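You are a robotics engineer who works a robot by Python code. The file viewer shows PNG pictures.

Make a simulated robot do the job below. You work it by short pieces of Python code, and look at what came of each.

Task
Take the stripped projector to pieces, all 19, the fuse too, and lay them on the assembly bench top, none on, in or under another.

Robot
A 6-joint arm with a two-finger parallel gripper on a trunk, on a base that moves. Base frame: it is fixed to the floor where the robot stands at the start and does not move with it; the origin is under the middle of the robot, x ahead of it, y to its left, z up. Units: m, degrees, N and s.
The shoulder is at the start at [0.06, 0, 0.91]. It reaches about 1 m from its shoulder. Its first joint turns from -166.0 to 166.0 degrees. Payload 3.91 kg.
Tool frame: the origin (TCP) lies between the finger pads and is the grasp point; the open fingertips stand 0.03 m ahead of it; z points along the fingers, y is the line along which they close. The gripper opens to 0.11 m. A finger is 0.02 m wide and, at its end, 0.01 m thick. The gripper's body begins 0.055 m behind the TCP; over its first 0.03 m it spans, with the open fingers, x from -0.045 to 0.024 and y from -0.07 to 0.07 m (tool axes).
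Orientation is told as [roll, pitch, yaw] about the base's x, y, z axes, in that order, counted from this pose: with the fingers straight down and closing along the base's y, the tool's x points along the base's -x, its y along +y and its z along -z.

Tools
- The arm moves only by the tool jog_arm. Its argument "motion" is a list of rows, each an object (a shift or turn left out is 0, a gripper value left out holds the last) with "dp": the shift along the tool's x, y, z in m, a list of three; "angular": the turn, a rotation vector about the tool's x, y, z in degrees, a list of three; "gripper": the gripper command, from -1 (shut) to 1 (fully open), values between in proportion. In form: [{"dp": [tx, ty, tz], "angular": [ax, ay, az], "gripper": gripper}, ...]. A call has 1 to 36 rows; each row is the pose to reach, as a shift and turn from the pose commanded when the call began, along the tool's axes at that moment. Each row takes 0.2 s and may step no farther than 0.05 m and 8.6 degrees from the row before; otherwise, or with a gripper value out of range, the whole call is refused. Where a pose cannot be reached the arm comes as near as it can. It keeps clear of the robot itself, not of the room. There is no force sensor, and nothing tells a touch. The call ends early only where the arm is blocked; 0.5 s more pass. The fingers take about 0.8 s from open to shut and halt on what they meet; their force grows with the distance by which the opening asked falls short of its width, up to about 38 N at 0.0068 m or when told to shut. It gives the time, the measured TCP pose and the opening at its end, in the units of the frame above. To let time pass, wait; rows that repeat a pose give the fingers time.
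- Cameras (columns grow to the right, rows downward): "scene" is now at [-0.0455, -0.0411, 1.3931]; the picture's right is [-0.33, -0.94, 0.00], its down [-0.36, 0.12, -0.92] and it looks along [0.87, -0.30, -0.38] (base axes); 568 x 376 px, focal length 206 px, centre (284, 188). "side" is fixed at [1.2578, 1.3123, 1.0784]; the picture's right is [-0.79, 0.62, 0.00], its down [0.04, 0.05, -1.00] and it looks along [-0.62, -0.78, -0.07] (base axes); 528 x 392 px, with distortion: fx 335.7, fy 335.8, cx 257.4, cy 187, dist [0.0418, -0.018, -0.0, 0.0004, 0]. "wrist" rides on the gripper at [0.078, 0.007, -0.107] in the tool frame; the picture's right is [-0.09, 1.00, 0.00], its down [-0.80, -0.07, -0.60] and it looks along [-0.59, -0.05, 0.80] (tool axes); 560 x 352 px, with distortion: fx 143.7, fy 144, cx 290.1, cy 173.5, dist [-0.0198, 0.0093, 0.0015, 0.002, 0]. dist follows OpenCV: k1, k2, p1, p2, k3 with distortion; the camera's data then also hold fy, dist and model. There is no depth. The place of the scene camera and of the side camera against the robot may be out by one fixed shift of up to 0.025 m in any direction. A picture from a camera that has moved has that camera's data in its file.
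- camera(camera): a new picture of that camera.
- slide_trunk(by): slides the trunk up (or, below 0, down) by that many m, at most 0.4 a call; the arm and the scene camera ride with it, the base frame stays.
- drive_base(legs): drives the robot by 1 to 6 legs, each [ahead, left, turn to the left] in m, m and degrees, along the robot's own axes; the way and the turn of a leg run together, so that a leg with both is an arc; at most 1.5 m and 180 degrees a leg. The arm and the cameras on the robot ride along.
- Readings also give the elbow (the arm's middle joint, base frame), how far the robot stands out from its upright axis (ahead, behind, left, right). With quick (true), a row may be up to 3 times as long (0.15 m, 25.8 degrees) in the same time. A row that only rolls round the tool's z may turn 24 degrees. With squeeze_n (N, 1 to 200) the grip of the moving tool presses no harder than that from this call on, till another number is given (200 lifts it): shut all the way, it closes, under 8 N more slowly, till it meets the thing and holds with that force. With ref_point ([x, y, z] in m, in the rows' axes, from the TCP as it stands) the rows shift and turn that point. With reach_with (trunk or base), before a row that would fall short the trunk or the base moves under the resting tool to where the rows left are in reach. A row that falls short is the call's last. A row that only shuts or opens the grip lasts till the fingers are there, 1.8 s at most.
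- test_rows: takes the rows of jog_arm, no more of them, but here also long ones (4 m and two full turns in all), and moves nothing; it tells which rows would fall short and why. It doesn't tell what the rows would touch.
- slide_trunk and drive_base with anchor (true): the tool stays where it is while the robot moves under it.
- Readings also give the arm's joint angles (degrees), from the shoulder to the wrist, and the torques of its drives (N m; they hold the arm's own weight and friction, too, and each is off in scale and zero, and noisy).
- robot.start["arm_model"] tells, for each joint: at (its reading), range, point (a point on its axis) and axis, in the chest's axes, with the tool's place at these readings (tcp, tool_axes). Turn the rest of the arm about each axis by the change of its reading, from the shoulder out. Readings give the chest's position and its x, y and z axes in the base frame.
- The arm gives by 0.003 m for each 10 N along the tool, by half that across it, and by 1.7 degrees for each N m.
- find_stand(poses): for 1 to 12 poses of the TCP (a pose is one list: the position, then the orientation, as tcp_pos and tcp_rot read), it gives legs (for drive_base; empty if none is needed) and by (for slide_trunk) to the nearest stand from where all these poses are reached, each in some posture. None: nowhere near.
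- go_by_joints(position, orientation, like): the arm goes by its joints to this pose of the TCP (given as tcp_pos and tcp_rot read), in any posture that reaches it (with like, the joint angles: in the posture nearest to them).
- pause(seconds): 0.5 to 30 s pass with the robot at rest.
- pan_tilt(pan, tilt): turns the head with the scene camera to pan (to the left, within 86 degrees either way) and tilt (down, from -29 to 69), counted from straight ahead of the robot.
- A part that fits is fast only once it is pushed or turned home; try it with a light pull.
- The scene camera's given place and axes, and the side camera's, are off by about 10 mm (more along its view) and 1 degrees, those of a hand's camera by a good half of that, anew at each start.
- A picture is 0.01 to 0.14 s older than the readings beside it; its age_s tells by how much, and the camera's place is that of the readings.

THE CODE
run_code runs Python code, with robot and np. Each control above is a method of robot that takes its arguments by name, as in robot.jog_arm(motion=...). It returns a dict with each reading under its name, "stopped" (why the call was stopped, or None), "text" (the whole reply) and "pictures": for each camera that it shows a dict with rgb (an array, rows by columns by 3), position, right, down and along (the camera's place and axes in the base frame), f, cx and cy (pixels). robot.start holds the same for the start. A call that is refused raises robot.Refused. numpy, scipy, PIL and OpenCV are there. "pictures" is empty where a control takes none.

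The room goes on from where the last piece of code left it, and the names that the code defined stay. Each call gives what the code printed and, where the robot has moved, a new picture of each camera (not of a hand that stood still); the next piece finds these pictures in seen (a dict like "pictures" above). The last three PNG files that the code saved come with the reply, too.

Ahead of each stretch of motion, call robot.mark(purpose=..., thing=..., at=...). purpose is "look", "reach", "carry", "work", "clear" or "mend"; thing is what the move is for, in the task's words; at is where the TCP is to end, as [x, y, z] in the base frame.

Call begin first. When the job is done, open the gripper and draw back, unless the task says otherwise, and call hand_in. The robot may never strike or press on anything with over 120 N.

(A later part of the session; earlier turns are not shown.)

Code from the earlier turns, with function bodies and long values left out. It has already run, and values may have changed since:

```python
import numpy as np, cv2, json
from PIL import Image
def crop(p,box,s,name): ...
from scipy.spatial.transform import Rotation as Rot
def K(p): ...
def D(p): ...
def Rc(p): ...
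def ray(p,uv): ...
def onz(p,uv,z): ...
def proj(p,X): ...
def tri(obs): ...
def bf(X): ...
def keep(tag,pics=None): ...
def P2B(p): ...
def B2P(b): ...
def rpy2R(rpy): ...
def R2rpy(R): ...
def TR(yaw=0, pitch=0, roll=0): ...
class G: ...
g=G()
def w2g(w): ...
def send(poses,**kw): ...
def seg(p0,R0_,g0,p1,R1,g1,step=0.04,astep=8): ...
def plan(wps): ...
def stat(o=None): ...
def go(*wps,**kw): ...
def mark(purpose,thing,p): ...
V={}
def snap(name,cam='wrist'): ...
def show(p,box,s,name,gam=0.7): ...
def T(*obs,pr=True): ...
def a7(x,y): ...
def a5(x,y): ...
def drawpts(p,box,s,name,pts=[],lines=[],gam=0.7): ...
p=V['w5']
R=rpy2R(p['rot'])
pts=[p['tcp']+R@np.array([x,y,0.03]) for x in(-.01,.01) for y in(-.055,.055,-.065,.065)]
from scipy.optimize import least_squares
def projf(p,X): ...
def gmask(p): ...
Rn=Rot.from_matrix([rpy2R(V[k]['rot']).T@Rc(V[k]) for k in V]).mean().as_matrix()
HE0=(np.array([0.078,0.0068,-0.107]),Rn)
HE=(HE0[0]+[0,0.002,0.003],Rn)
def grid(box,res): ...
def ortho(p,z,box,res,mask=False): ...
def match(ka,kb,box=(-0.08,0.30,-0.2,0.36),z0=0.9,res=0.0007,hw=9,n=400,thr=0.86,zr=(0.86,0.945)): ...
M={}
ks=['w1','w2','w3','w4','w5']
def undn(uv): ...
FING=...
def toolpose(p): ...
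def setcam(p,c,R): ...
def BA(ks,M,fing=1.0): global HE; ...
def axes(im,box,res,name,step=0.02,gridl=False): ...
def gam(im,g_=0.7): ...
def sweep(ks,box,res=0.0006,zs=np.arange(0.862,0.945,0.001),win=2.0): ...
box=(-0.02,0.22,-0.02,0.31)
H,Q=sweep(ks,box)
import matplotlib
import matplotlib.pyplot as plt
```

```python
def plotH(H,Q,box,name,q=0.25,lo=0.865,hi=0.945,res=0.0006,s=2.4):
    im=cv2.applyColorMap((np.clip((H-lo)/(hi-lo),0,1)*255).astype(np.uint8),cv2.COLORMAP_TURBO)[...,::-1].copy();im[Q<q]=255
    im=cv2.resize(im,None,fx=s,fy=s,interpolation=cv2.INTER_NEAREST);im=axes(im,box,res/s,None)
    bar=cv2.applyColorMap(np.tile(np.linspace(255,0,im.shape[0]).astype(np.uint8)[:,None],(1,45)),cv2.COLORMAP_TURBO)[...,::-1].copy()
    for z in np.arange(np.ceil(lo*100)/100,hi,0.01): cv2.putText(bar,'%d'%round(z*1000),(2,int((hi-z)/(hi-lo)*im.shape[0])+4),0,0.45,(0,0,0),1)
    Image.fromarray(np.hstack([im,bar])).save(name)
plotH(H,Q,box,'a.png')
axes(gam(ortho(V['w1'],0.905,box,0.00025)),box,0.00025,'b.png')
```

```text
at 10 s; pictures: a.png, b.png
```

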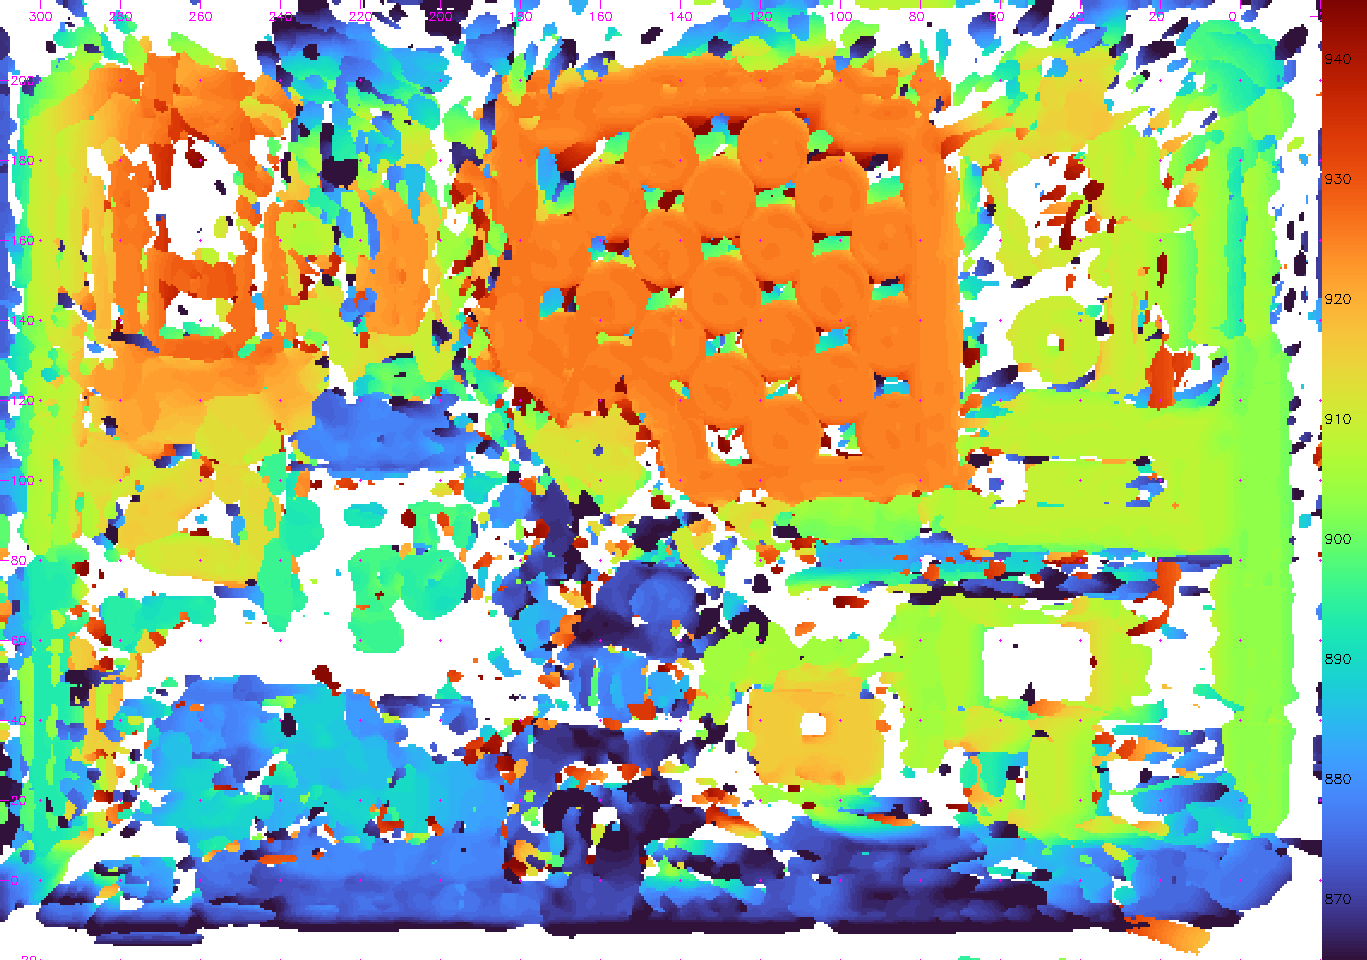

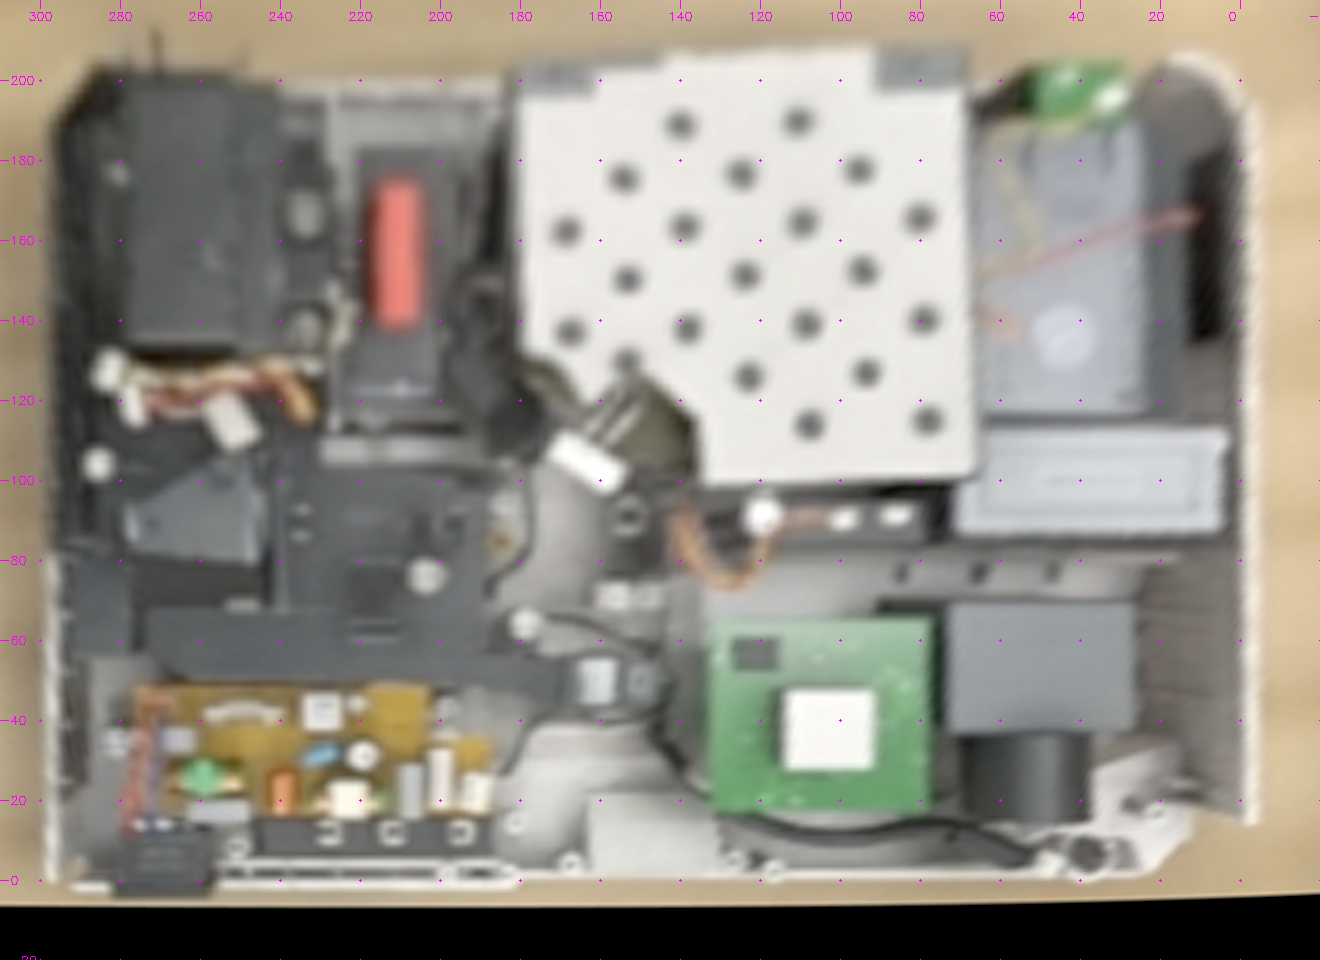

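```python
def multi(ks,c,half,name,z=None,px=440,g_=0.65,cols=3):
    hx,hy=(half,half) if np.isscalar(half) else half
    z=c[2]; box=(c[0]-hx,c[0]+hx,c[1]-hy,c[1]+hy);res=2*hy/px;ims=[]
    for k in ks:
        im=axes(gam(ortho(V[k],z,box,res),g_),box,res,None,step=0.01 if hy<0.045 else 0.02);cv2.putText(im,k+' cam %s'%(np.round(B2P(V[k]['position'])*1000).astype(int)),(30,im.shape[0]-8),0,0.5,(255,255,0),1);ims.append(im)
    while len(ims)%cols: ims.append(ims[0]*0)
    out=np.vstack([np.hstack(ims[i:i+cols]) for i in range(0,len(ims),cols)])
    if name: Image.fromarray(out).save(name)
    return out
def depth(k0,uv,ks,half=0.005,zs=np.arange(0.85,0.945,0.0005),pr=True):
    sc=[]
    for z in zs:
        X=B2P(onz(V[k0],uv,z));box=(X[0]-half,X[0]+half,X[1]-half,X[1]+half)
        f=lambda k:(lambda a:(a-a.mean((0,1)))/(np.linalg.norm(a-a.mean((0,1)))+1e-6))(ortho(V[k],z,box,half/8).astype(float)**0.6)
        a=f(k0);sc.append([np.sum(a*f(k)) for k in ks])
    sc=np.array(sc);i=sc.sum(1).argmax();X=B2P(onz(V[k0],uv,zs[i]))
    if pr: print((X*1000).round(1),'ncc',sc[i].round(2),'each',(zs[sc.argmax(0)]*1000).round(1))
    return X
def dP(k0,Pp,ks,**kw): return depth(k0,projf(V[k0],P2B(np.array(Pp)/1000.)),ks,**kw)
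SC={}
for nm,k,uv,o in [('duct1','w3',(260.7,114.5),['w1','w2','w4']),('duct2','w3',(240.3,104.8),['w1','w2','w4']),('psu','w3',(201.8,135.3),['w1','w2','w4','w5']),('fb1','w3',(252,83),['w1','w4']),('fb2','w3',(321,68),['w1','w4']),('fan1','w2',(303.3,92.3),['w1','w3','w5']),('fan2','w2',(303.7,114.3),['w1','w3','w5']),('fuse','w3',(294,78.5),['w1','w4'])]:
    print(nm,end=' ');SC[nm]=depth(k,uv,o)
print('sock');depth('w5',(152,63),['w1','w2','w4']);depth('w5',(96,76),['w1','w2','w4'])
for uv in [(100,20),(150,10),(200,25),(60,40)]: depth('w4',uv,['w3','w1'],half=0.03,zs=np.arange(0.83,0.89,0.001))
multi(['w1','w3','w4'],[0.035,0.24,0.88],(0.035,0.06),'a.png',px=700,cols=2)
multi(['w1','w2','w3','w4','w5'],[0.15,0.24,0.908],(0.06,0.06),'b.png',px=500,g_=0.5)
```

```text
duct1 [ 75.4 202.9 894.5] ncc [0.92 0.92 0.76] each [893.5 894.5 895. ]
duct2 [ 62.6 175.3 884. ] ncc [0.82 0.72 0.5 ] each [883.  884.  884.5]
psu [ 89.9 122.  913. ] ncc [0.73 0.81 0.53 0.45] each [911.5 913.  912.5 913.5]
fb1 [ 39.3 195.7 876. ] ncc [0.88 0.6 ] each [877.  851.5]
fb2 [ 31.2 285.6 877.5] ncc [0.48 0.54] each [850.  877.5]
fan1 [136.7 233.3 910. ] ncc [0.84 0.32 0.58] each [908.  931.  909.5]
fan2 [165.2 233.1 908. ] ncc [0.84 0.69 0.48] each [904.  905.  864.5]
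fuse [ 39.1 251.2 880. ] ncc [0.97 0.93] each [878.5 881. ]
sock
[ 107.4 -113.4  860. ] ncc [0.93 0.94 0.9 ] each [860.5 859.  861. ]
[ 115.1 -198.6  859. ] ncc [0.9  0.94 0.87] each [858.5 858.  860.5]
[ -34.8 -149.1  831. ] ncc [0.26 0.3 ] each [831. 890.]
[-37.9 -77.6 837. ] ncc [0.73 0.39] each [837. 890.]
[-10.3  -0.7 890. ] ncc [0.34 0.53] each [890. 888.]
[  -8.  -148.9  890. ] ncc [0.   0.27] each [830. 890.]
at 10 s; pictures: a.png, b.png
```

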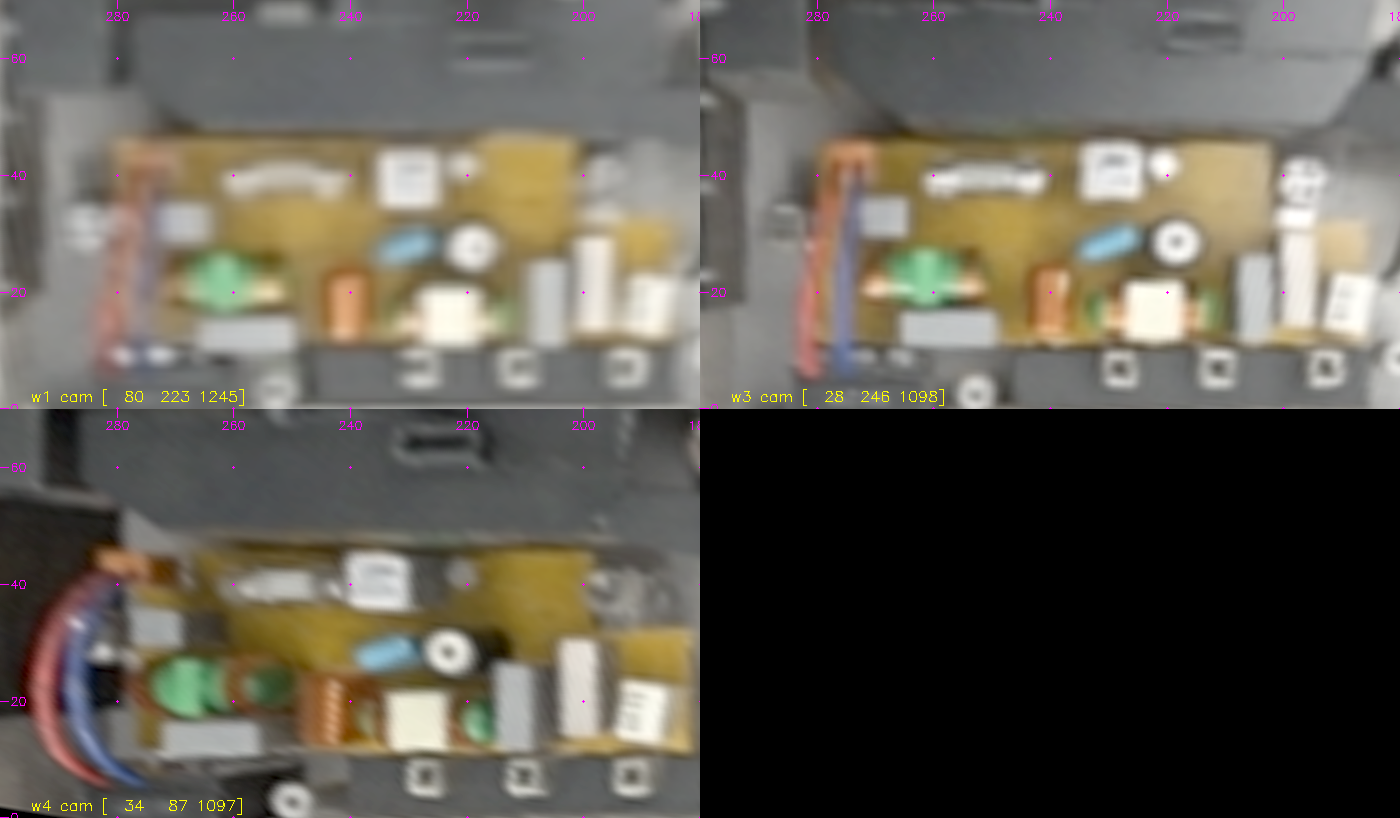

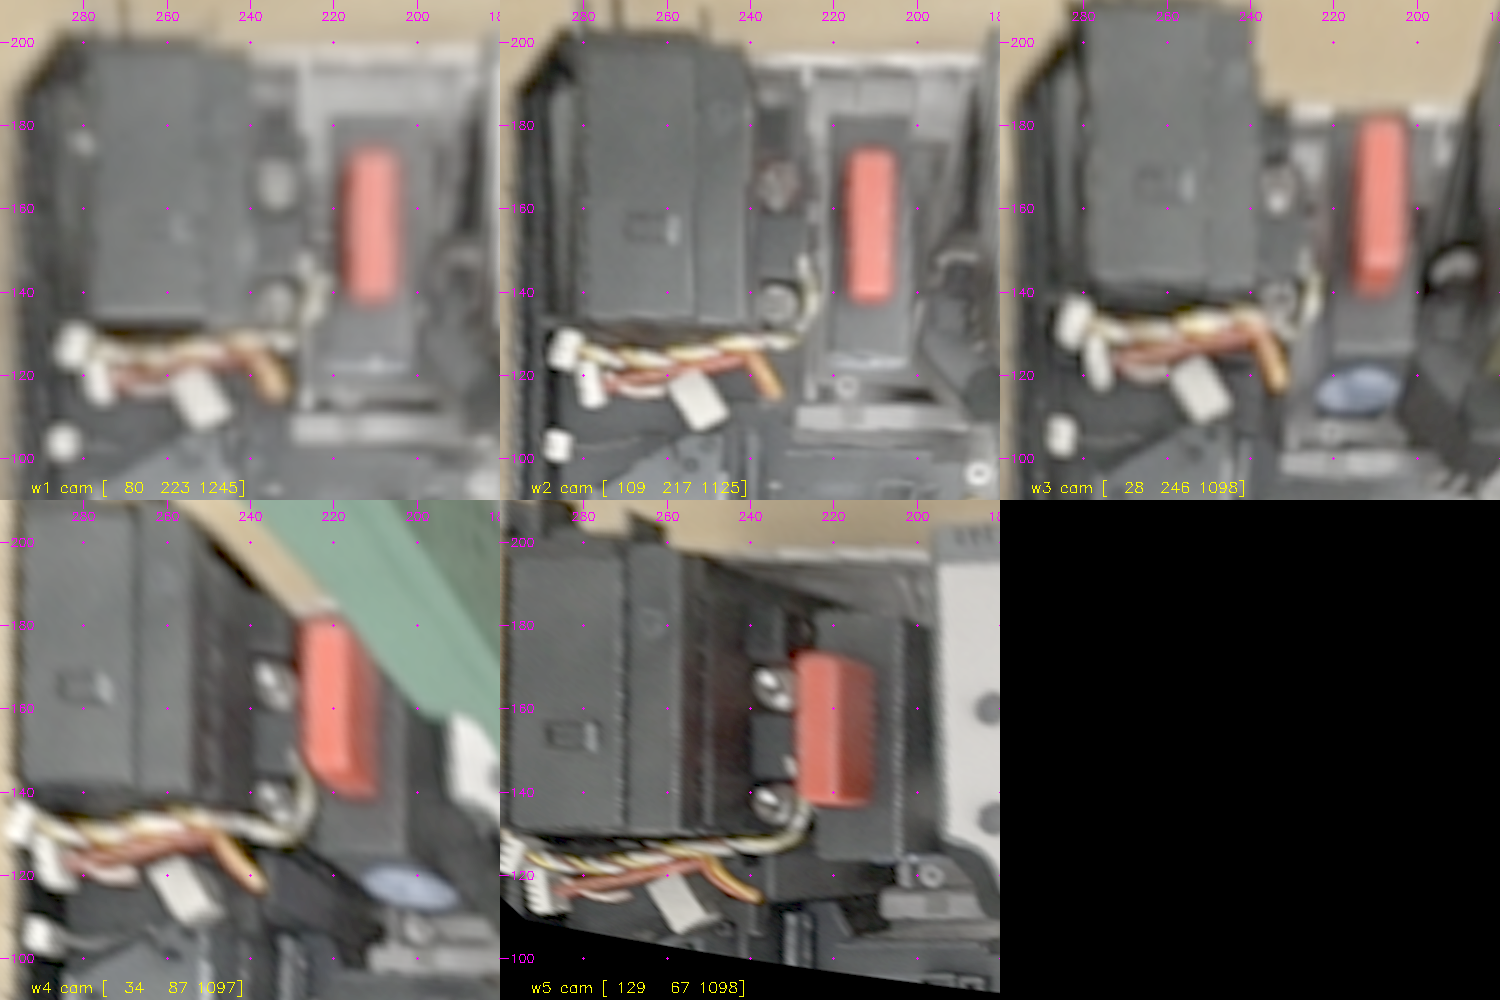

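```python
for nm,uv in [('matFL',(155,34)),('pad',(193.5,138)),('padb',(199,147)),('slot',(99,93)),('sock2',(134,68)),('sock3',(170,91)),('sdrv',(40,112)),('block',(104,208))]:
    print(nm,end=' ');depth('w5',uv,['w1','w2','w4'],half=0.012,zs=np.arange(0.83,0.9,0.0005))
# bench wood grain height
for c in [(-0.04,0.2),(0.1,0.335),(0.2,0.335),(0.25,0.2),(0.1,-0.045),(-0.04,0.05)]:
    sc=[];zs=np.arange(0.82,0.89,0.001)
    for z in zs:
        box=(c[0]-.025,c[0]+.025,c[1]-.025,c[1]+.025);fs=[]
        for k in V:
            if k=='w2b':continue
            im,m=ortho(V[k],z,box,0.001,True)
            if m.all():
                a=im.astype(np.float32).mean(-1);a=cv2.GaussianBlur(a,(0,0),1.5)-cv2.GaussianBlur(a,(0,0),8);fs.append(a/np.linalg.norm(a))
        sc.append((np.sum(np.sum(fs,0)**2)-len(fs))/max(1,len(fs)*(len(fs)-1)))
    print(c,zs[np.argmax(sc)],max(sc))
box=(-0.2,0.56,-0.82,0.42)
axes(ortho(V['w1'],0.851,box,0.0009),box,0.0009,'a.png',step=0.05)
V['s1']=dict(seen['scene'])
axes(ortho(V['s1'],0.872,box,0.0009),box,0.0009,'b.png',step=0.05)
```

```text
matFL [ 81.3 -94.  856. ] ncc [0.89 0.76 0.87] each [854.5 856.  855. ]
pad [ 215.1 -115.2  852. ] ncc [0.94 0.94 0.35] each [850.  852.5 849.5]
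padb [ 233.2 -113.4  852. ] ncc [0.94 0.95 0.04] each [849.  852.5 833. ]
slot [ 134.1 -220.1  853. ] ncc [0.98 0.94 0.97] each [853.5 852.5 853.5]
sock2 [ 110.3 -142.8  857.5] ncc [0.92 0.86 0.81] each [856.  858.  856.5]
sock3 [ 140.1 -111.3  856.5] ncc [0.91 0.83 0.84] each [855.  857.  856.5]
sdrv [ 152.7 -316.3  861. ] ncc [0.97 0.04 0.95] each [858.5 886.  860.5]
block [ 377.4 -441.2  850.5] ncc [0.97 0.96 0.95] each [851.  847.5 850.5]
(-0.04, 0.2) 0.82 0.0
(0.1, 0.335) 0.868 0.40828538
(0.2, 0.335) 0.841 0.19544251
(0.25, 0.2) 0.862 0.9207654
(0.1, -0.045) 0.873 0.18135686
(-0.04, 0.05) 0.82 0.0
at 10 s; pictures: a.png, b.png
```

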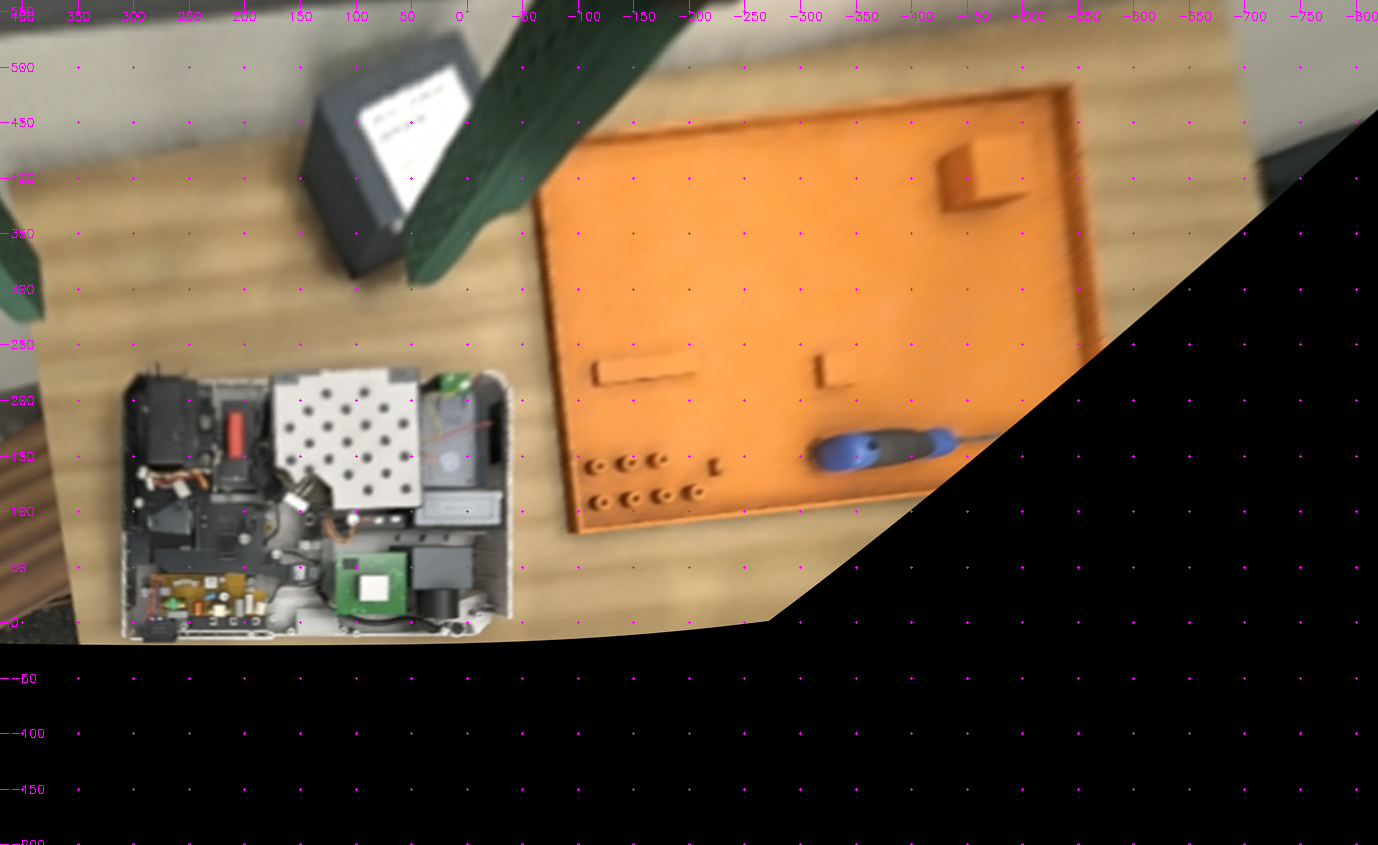

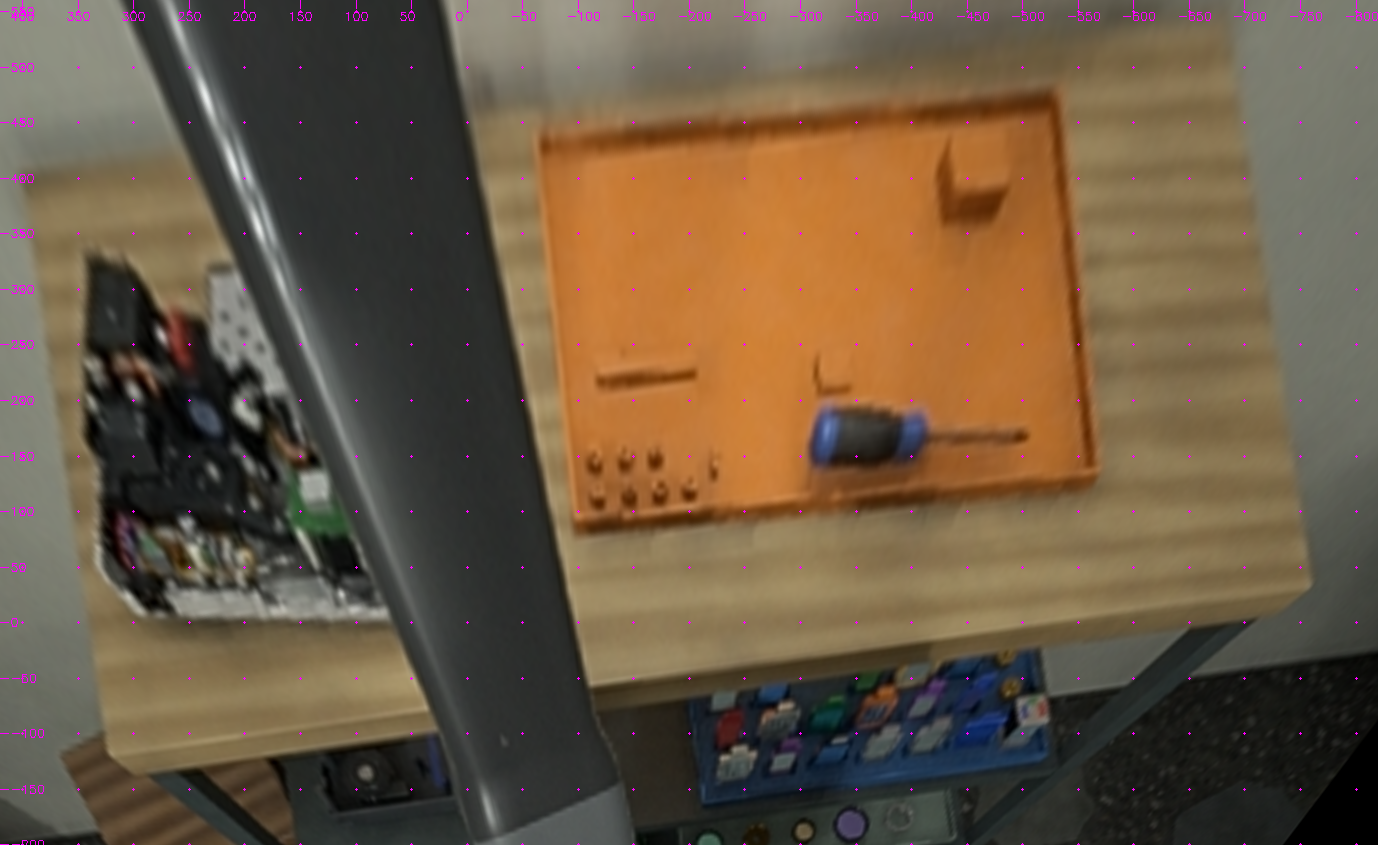

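```python
multi(['w1','w2','w3','w4'],[0.045,0.07,0.905],(0.05,0.075),'a.png',px=720,cols=2,g_=0.55)
multi(['w1','w2','w3','w4'],[0.08,0.22,0.893],(0.055,0.085),'b.png',px=720,cols=2,g_=0.45)
multi(['w2','w3','w4','w5'],[0.10,0.14,0.905],(0.045,0.07),'c.png',px=720,cols=2,g_=0.45)
```

```text
at 10 s; pictures: a.png, b.png, c.png
```

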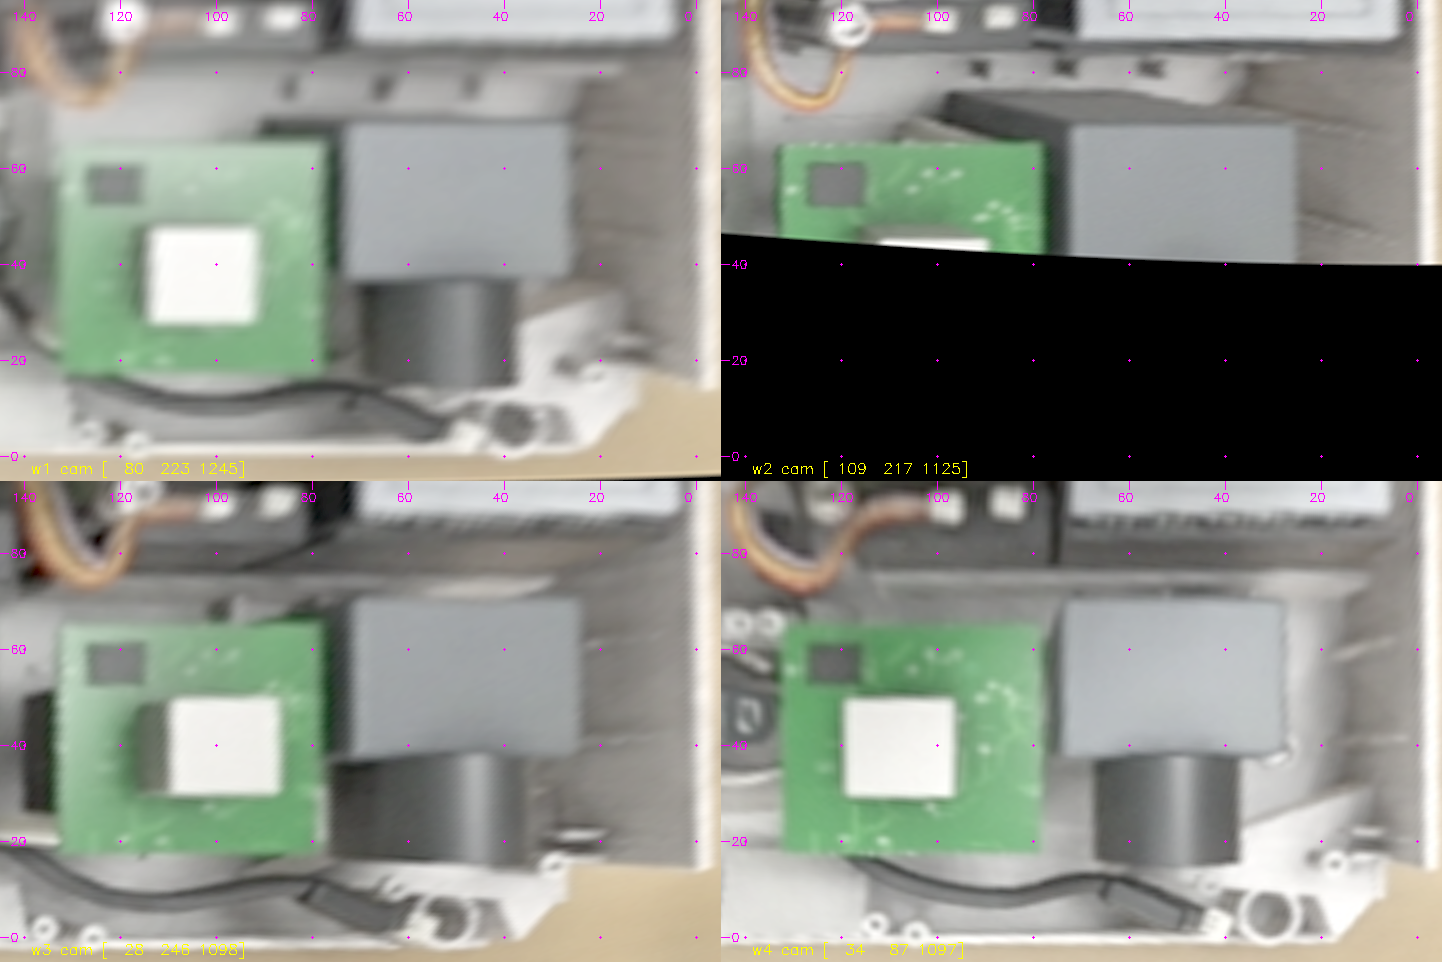

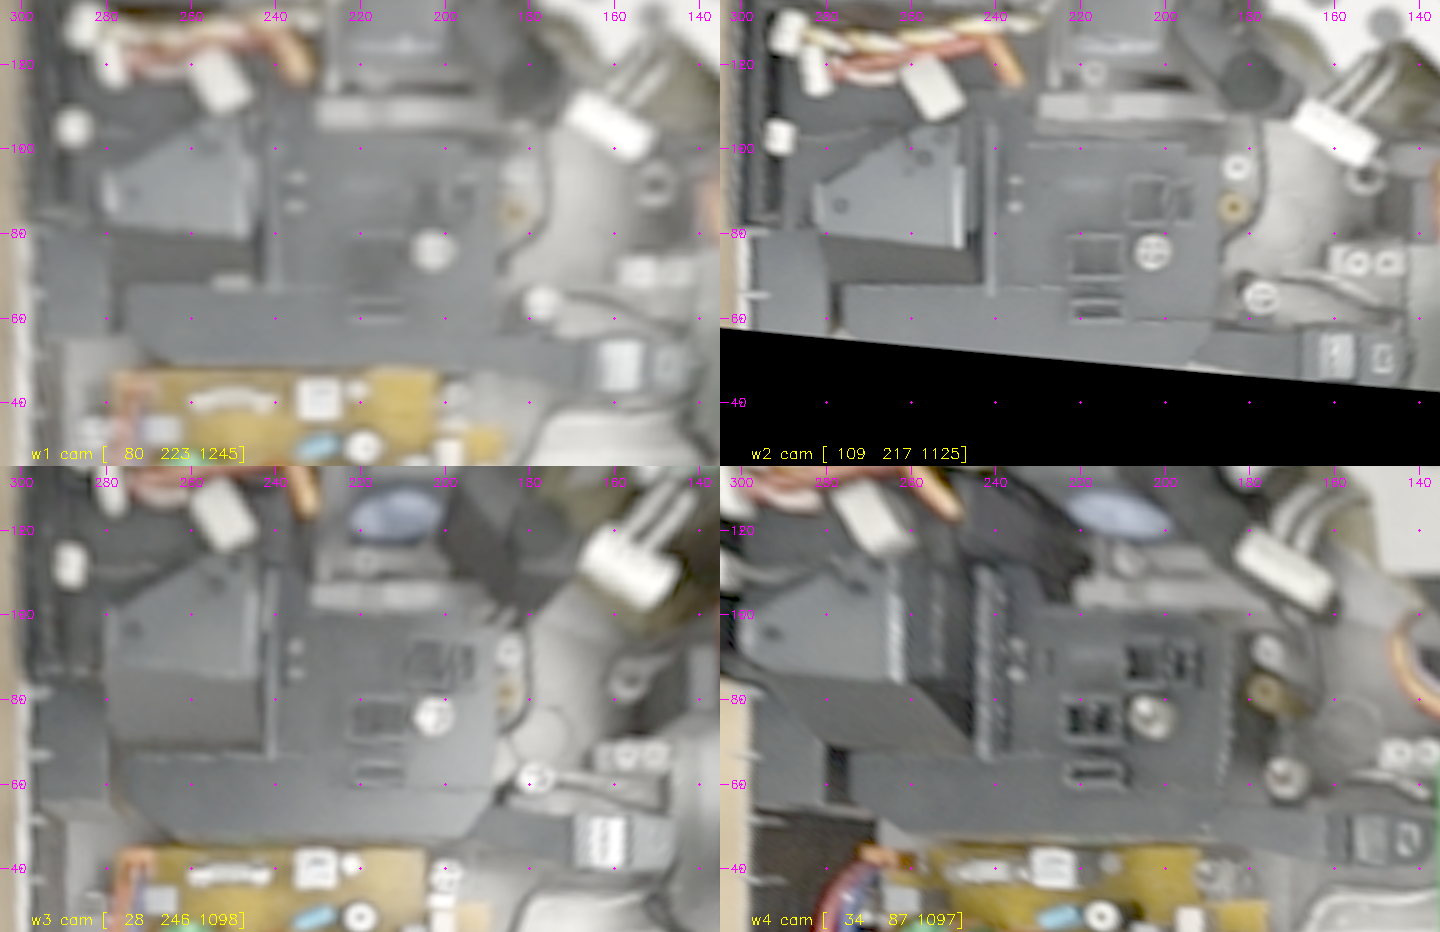

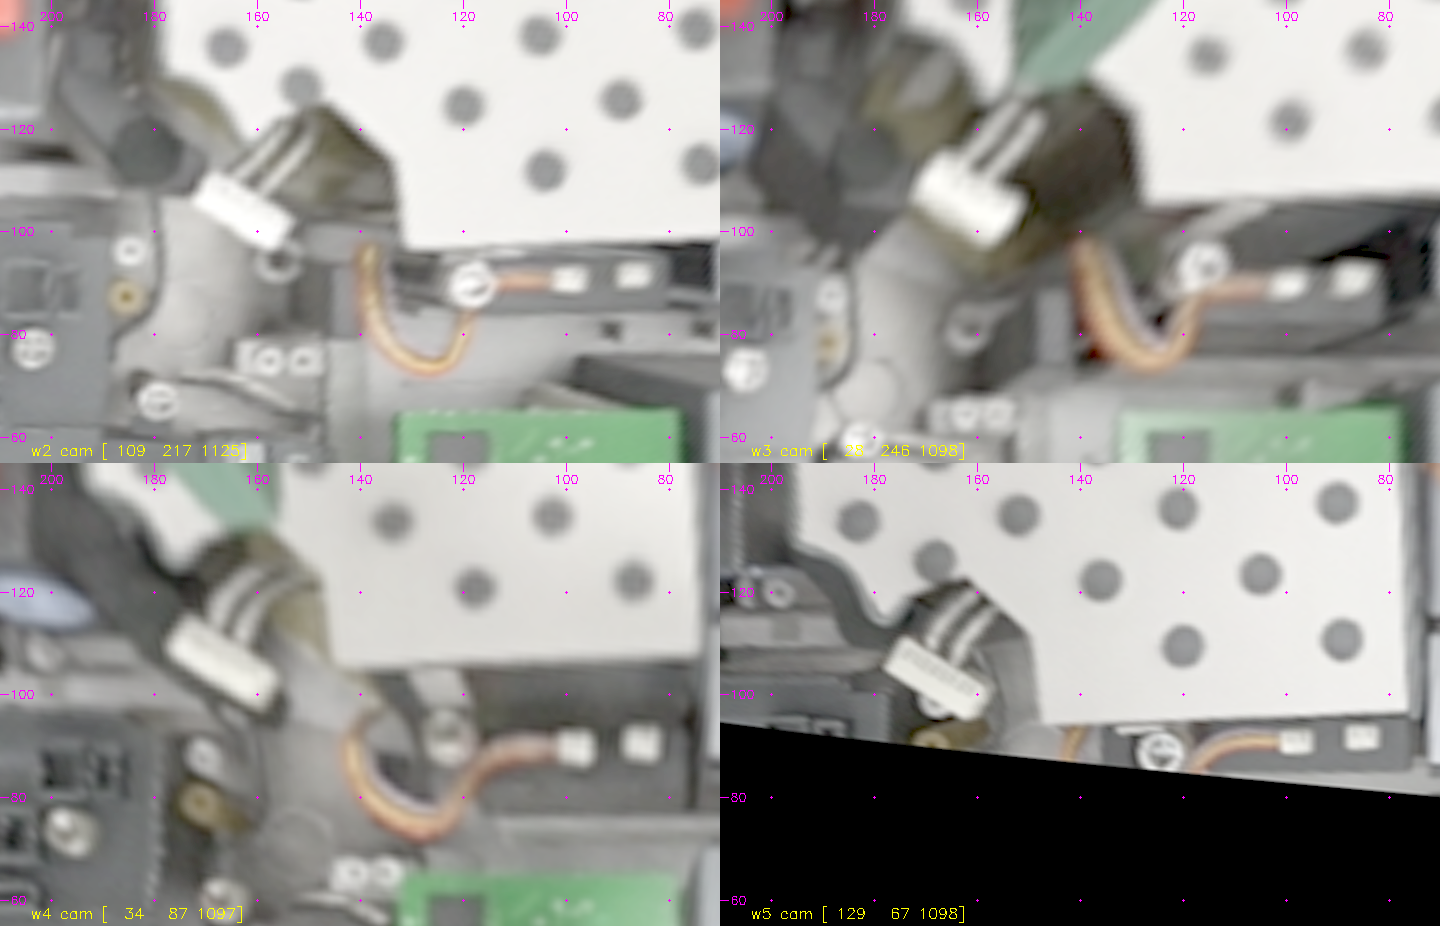

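```python
def toolray(uv): return HE[0],HE[1]@undn([uv])[0]
for uv in [(341.5,146.8),(350.5,146),(360,159.5),(367.5,160.7),(378,174),(396.5,196.5),(235.3,156),(227,157),(219,170.5),(211,173.2),(202,187),(186,208.5)]:
    o,d=toolray(uv);print(uv,((o+d*(0.01-o[0])/d[0])*1000).round(1))
def b8(x,y): return (230+x/8-.5,y/8-.5)
def c7(x,y): return (380+x/7-.5,y/7-.5)
print('handle');T(('w2',b8(490,760)),('w5',c7(445,430)));T(('w2',b8(430,763)),('w5',c7(380,432)));T(('w2',b8(503,975)),('w5',c7(337,690)))
print('lamp top');T(('w2',b8(532,1015)),('w1',a7(1008,858)));T(('w2',b8(430,1020)),('w5',c7(165,758)));T(('w2',b8(398,665)),('w5',c7(325,325)))
multi(['w1','w2','w3','w5'],[0.152,0.212,0.923],(0.04,0.04),'a.png',px=500,cols=2,g_=0.5)
multi(['w1','w2','w4','w5'],[0.14,0.035,0.907],(0.07,0.05),'b.png',px=400,cols=4,g_=0.6)
```

```text
(341.5, 146.8) [10.  54.8 28.7]
(350.5, 146) [10.  63.7 28.9]
(360, 159.5) [10.  62.9  3. ]
(367.5, 160.7) [10.  68.1  0.3]
(378, 174) [ 10.   67.7 -18.3]
(396.5, 196.5) [ 10.   67.6 -41.1]
(235.3, 156) [ 10.  -54.2  28.3]
(227, 157) [ 10.  -62.9  27.7]
(219, 170.5) [ 10.  -61.7   3.4]
(211, 173.2) [ 10.  -67.8   0.1]
(202, 187) [ 10.  -66.9 -18.2]
(186, 208.5) [ 10.  -67.4 -39.4]
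handle
[0.1367 0.2167 0.9207] [(np.float64(0.1), np.float64(0.3)), (np.float64(0.1), np.float64(-0.5))]
[0.1361 0.2072 0.9216] [(np.float64(0.1), np.float64(0.3)), (np.float64(0.1), np.float64(-0.4))]
[0.1692 0.2161 0.9229] [(np.float64(-0.0), np.float64(-0.1)), (np.float64(-0.0), np.float64(0.1))]
lamp top
[0.1827 0.221  0.9049] [(np.float64(0.0), np.float64(-0.0)), (np.float64(-0.0), np.float64(0.0))]
[0.1802 0.2017 0.9107] [(np.float64(0.0), np.float64(0.1)), (np.float64(0.0), np.float64(-0.1))]
[0.1234 0.2031 0.9093] [(np.float64(0.1), np.float64(0.3)), (np.float64(0.1), np.float64(-0.5))]
at 10 s; pictures: a.png, b.png
```

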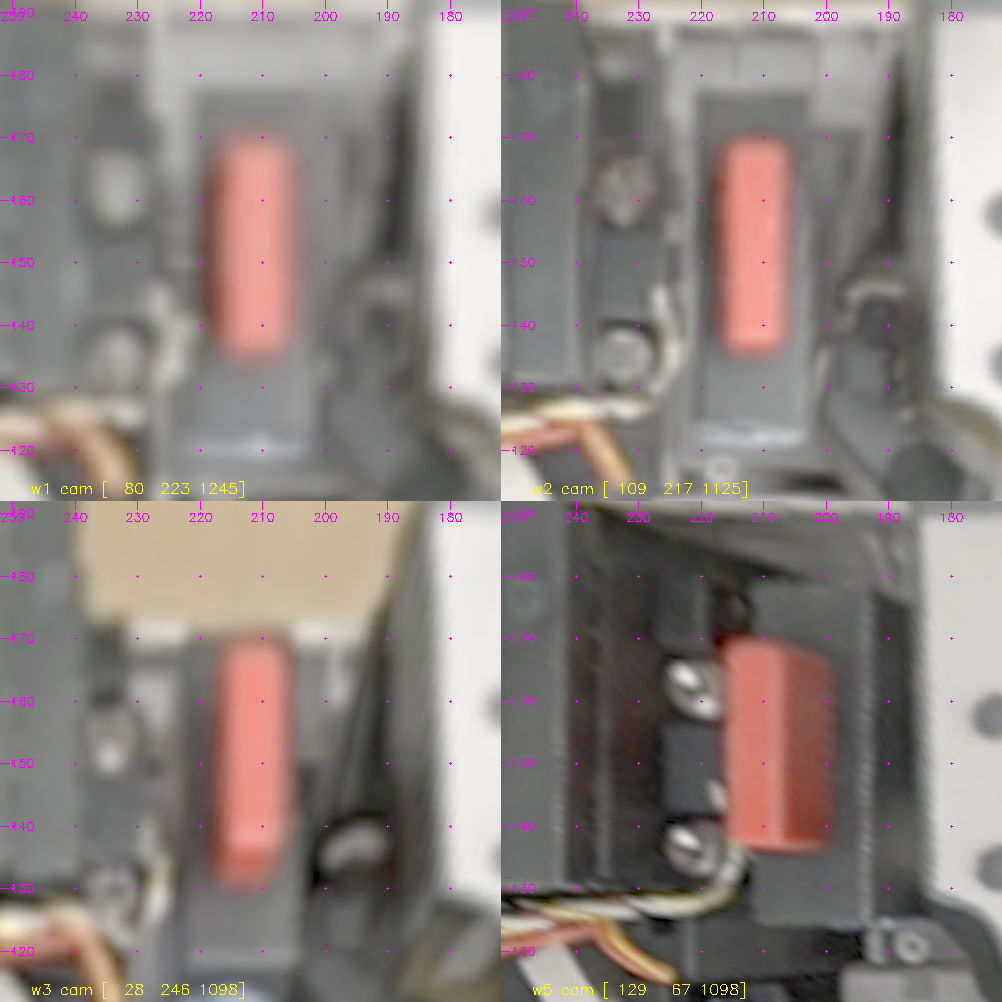

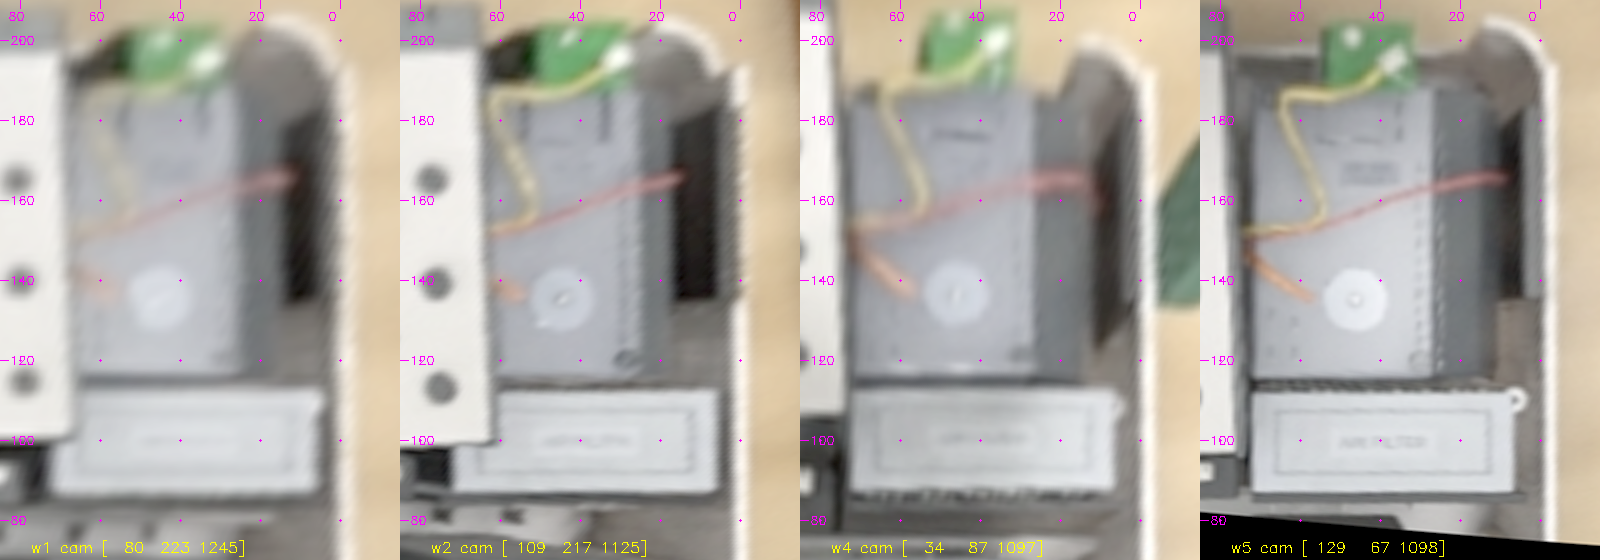

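```python
def camtool(p):
    R=Rc(p)@HE[1].T; return p['position']-R@HE[0],R
def snap(name,cam='wrist',navg=3):
    os_=[robot.camera(camera=cam)['pictures'][cam] for _ in range(navg)]
    p=dict(os_[-1]);p['rgb']=np.round(np.mean([o['rgb'] for o in os_],0)).astype(np.uint8)
    if cam=='wrist':
        p['tcp']=np.array(g.r['tcp_pos']);p['rot']=g.r['tcp_rot'];p['w']=g.r['grip_width'];p['raw']=(np.array(p['position']),Rc(p));p['cmd']=(g.pos.copy(),g.R.copy());p['r']={k:v for k,v in g.r.items() if k not in('pictures','text')}
        t,R=toolpose(p);setcam(p,t+R@HE[0],R@HE[1])
    V[name]=p;return p
for k in ks: print(k,B2P(camtool(V[k])[0]),R2rpy(camtool(V[k])[1]))
TQ=[]
def stat(o=None):
    o=o or g.r; TQ.append(o['joint angles']+o['joint torques'])
    print('t',o['time_s'],'P',(B2P(o['tcp_pos'])*1000).round(1),'err',((B2P(o['tcp_pos'])-B2P(g.pos))*1000).round(1),'rot',o['tcp_rot'],'w',o['grip_width'],'tq',o['joint torques'],'j',o['joint angles'],'cz',o['chest position'][2])
mark('reach','lamp',[0.1535,0.2118,0.965])
go({'p':[0.1535,0.2118,0.985],'w':0.022},{'p':[0.1535,0.2118,0.965],'step':0.01})
p=snap('l1');show(p,(220,80,360,215),8,'a.png',0.6)
print(B2P(camtool(p)[0]))
```

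```text
w1 [0.1587 0.222  1.143 ] [ -0.2109   0.1052 -28.4141]
w2 [0.1876 0.209  1.023 ] [ -0.1427   0.156  -33.5028]
w3 [0.1063 0.2379 0.996 ] [ -0.1271   0.1076 -33.4883]
w4 [0.1121 0.079  0.9949] [ -0.0832   0.2115 -33.4594]
w5 [0.2079 0.0586 0.9955] [ -0.1323   0.1606 -33.4908]
t 11.6 P [148.5 210.1 965.4] err [-5.  -1.7  0.4] rot [-0.4, -0.1, -33.6] w 0.0214 tq [-0.66, -24.42, -0.17, -8.0, -0.78, -0.13, -0.29] j [-31.3, 42.1, 0.0, 54.6, -0.2, 83.4, 39.7] cz 0.9095
[0.1496 0.2106 0.9652]
at 12 s; pictures: scene, wrist, side, a.png
```

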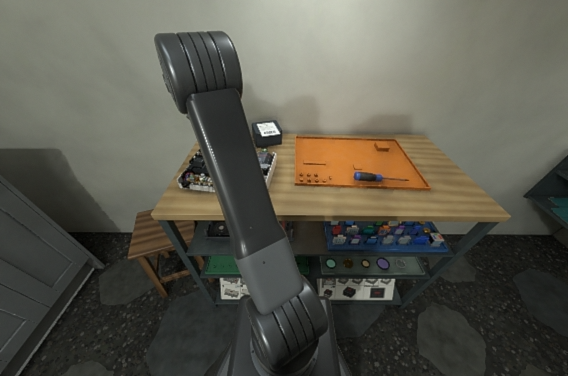

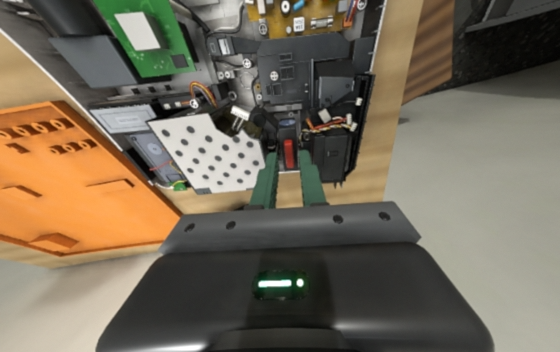

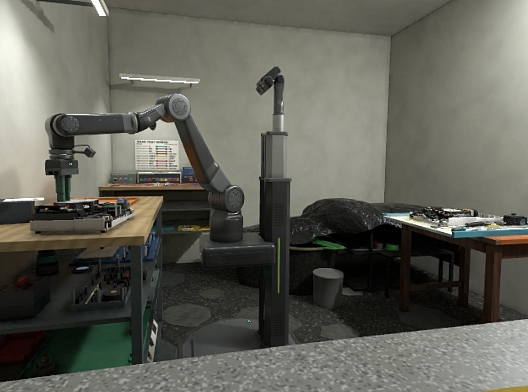

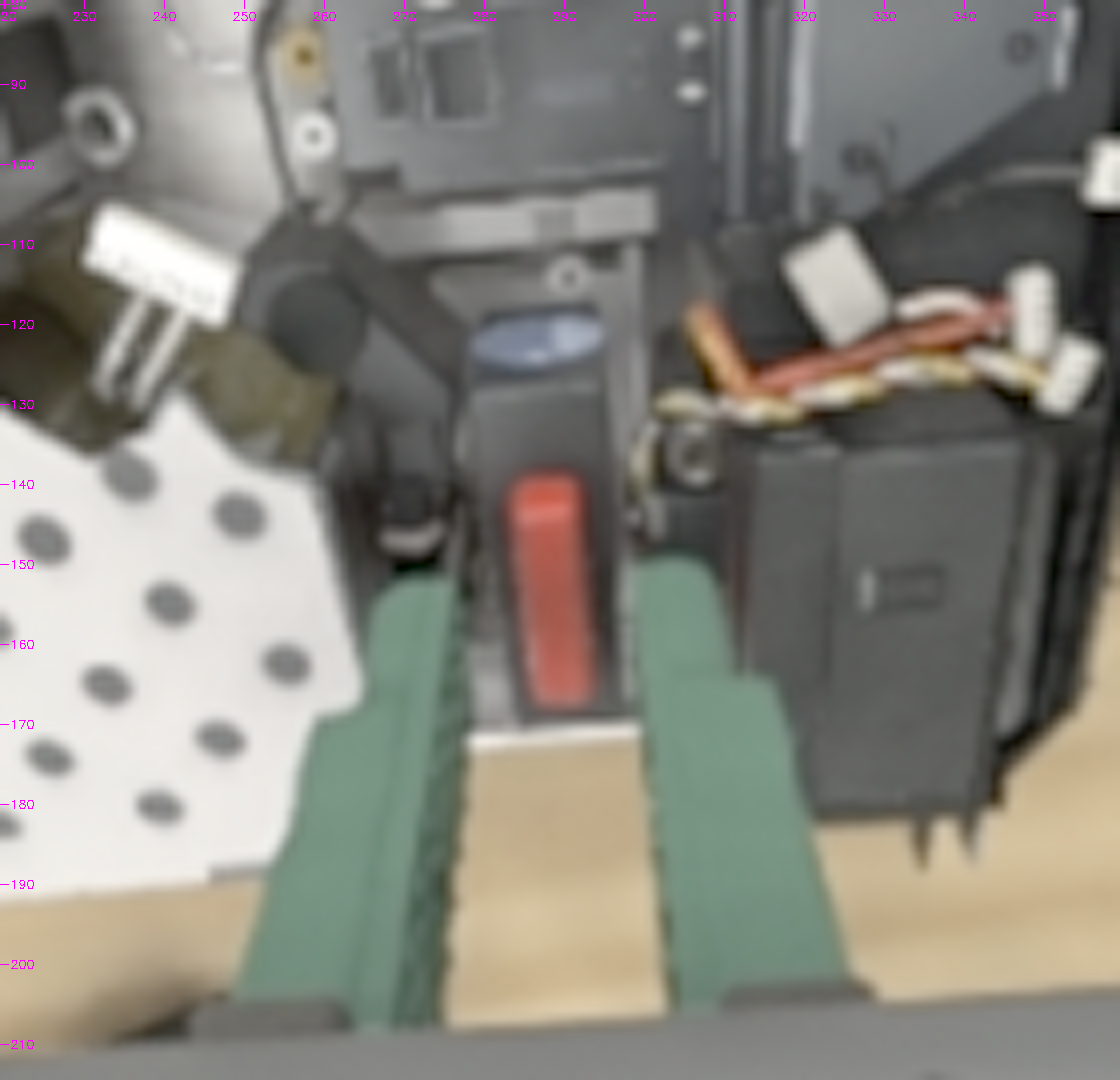

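```python
def grip(w,n=None):
    kw={} if n is None else {'squeeze_n':n}
    o=send([(g.pos,g.R,w2g(w))],**kw);stat(o);return o
def up(dz,step=0.004,**kw): return go({'p':B2P(g.pos)+[0,0,dz],'step':step},**kw)
go({'p':[0.156,0.2125,0.942],'step':0.008})
grip(0,25)
snap('l2')
mark('work','lamp',[0.156,0.2125,0.948])
up(0.006,0.002)
p=snap('l3')
def pair(ks,box,s,name,gm=0.6):
    ims=[]
    for k in ks:
        show(V[k],box,s,'tmp.bmp',gm);ims.append(np.array(Image.open('tmp.bmp')))
    Image.fromarray(np.hstack(ims)).save(name)
pair(['l2','l3'],(235,90,355,205),6,'a.png')
```

```text
t 12.6 P [153.  212.2 942.2] err [-3.  -0.3  0.2] rot [-0.1, 0.0, -33.5] w 0.0211 tq [-1.68, -19.76, -0.01, -6.56, -0.19, -0.43, -0.19] j [-31.1, 43.4, 0.0, 56.0, -0.1, 80.6, 39.4] cz 0.9096
t 13.5 P [153.1 212.5 942.1] err [-2.9  0.   0.1] rot [0.2, -0.1, -33.6] w 0.0197 tq [0.05, -20.52, -0.02, -5.77, -0.53, -0.32, -0.34] j [-31.0, 43.3, 0.0, 56.0, 0.1, 80.4, 39.4] cz 0.9095
t 14.7 P [154.9 212.1 948.9] err [-1.1 -0.4  0.9] rot [-0.4, 0.3, -33.6] w 0.0078 tq [-0.39, -23.92, -0.25, -9.15, -0.92, -0.07, -0.28] j [-31.0, 43.5, 0.0, 54.8, -0.1, 82.0, 39.4] cz 0.9095
at 15 s; pictures: scene, wrist, side, a.png
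```

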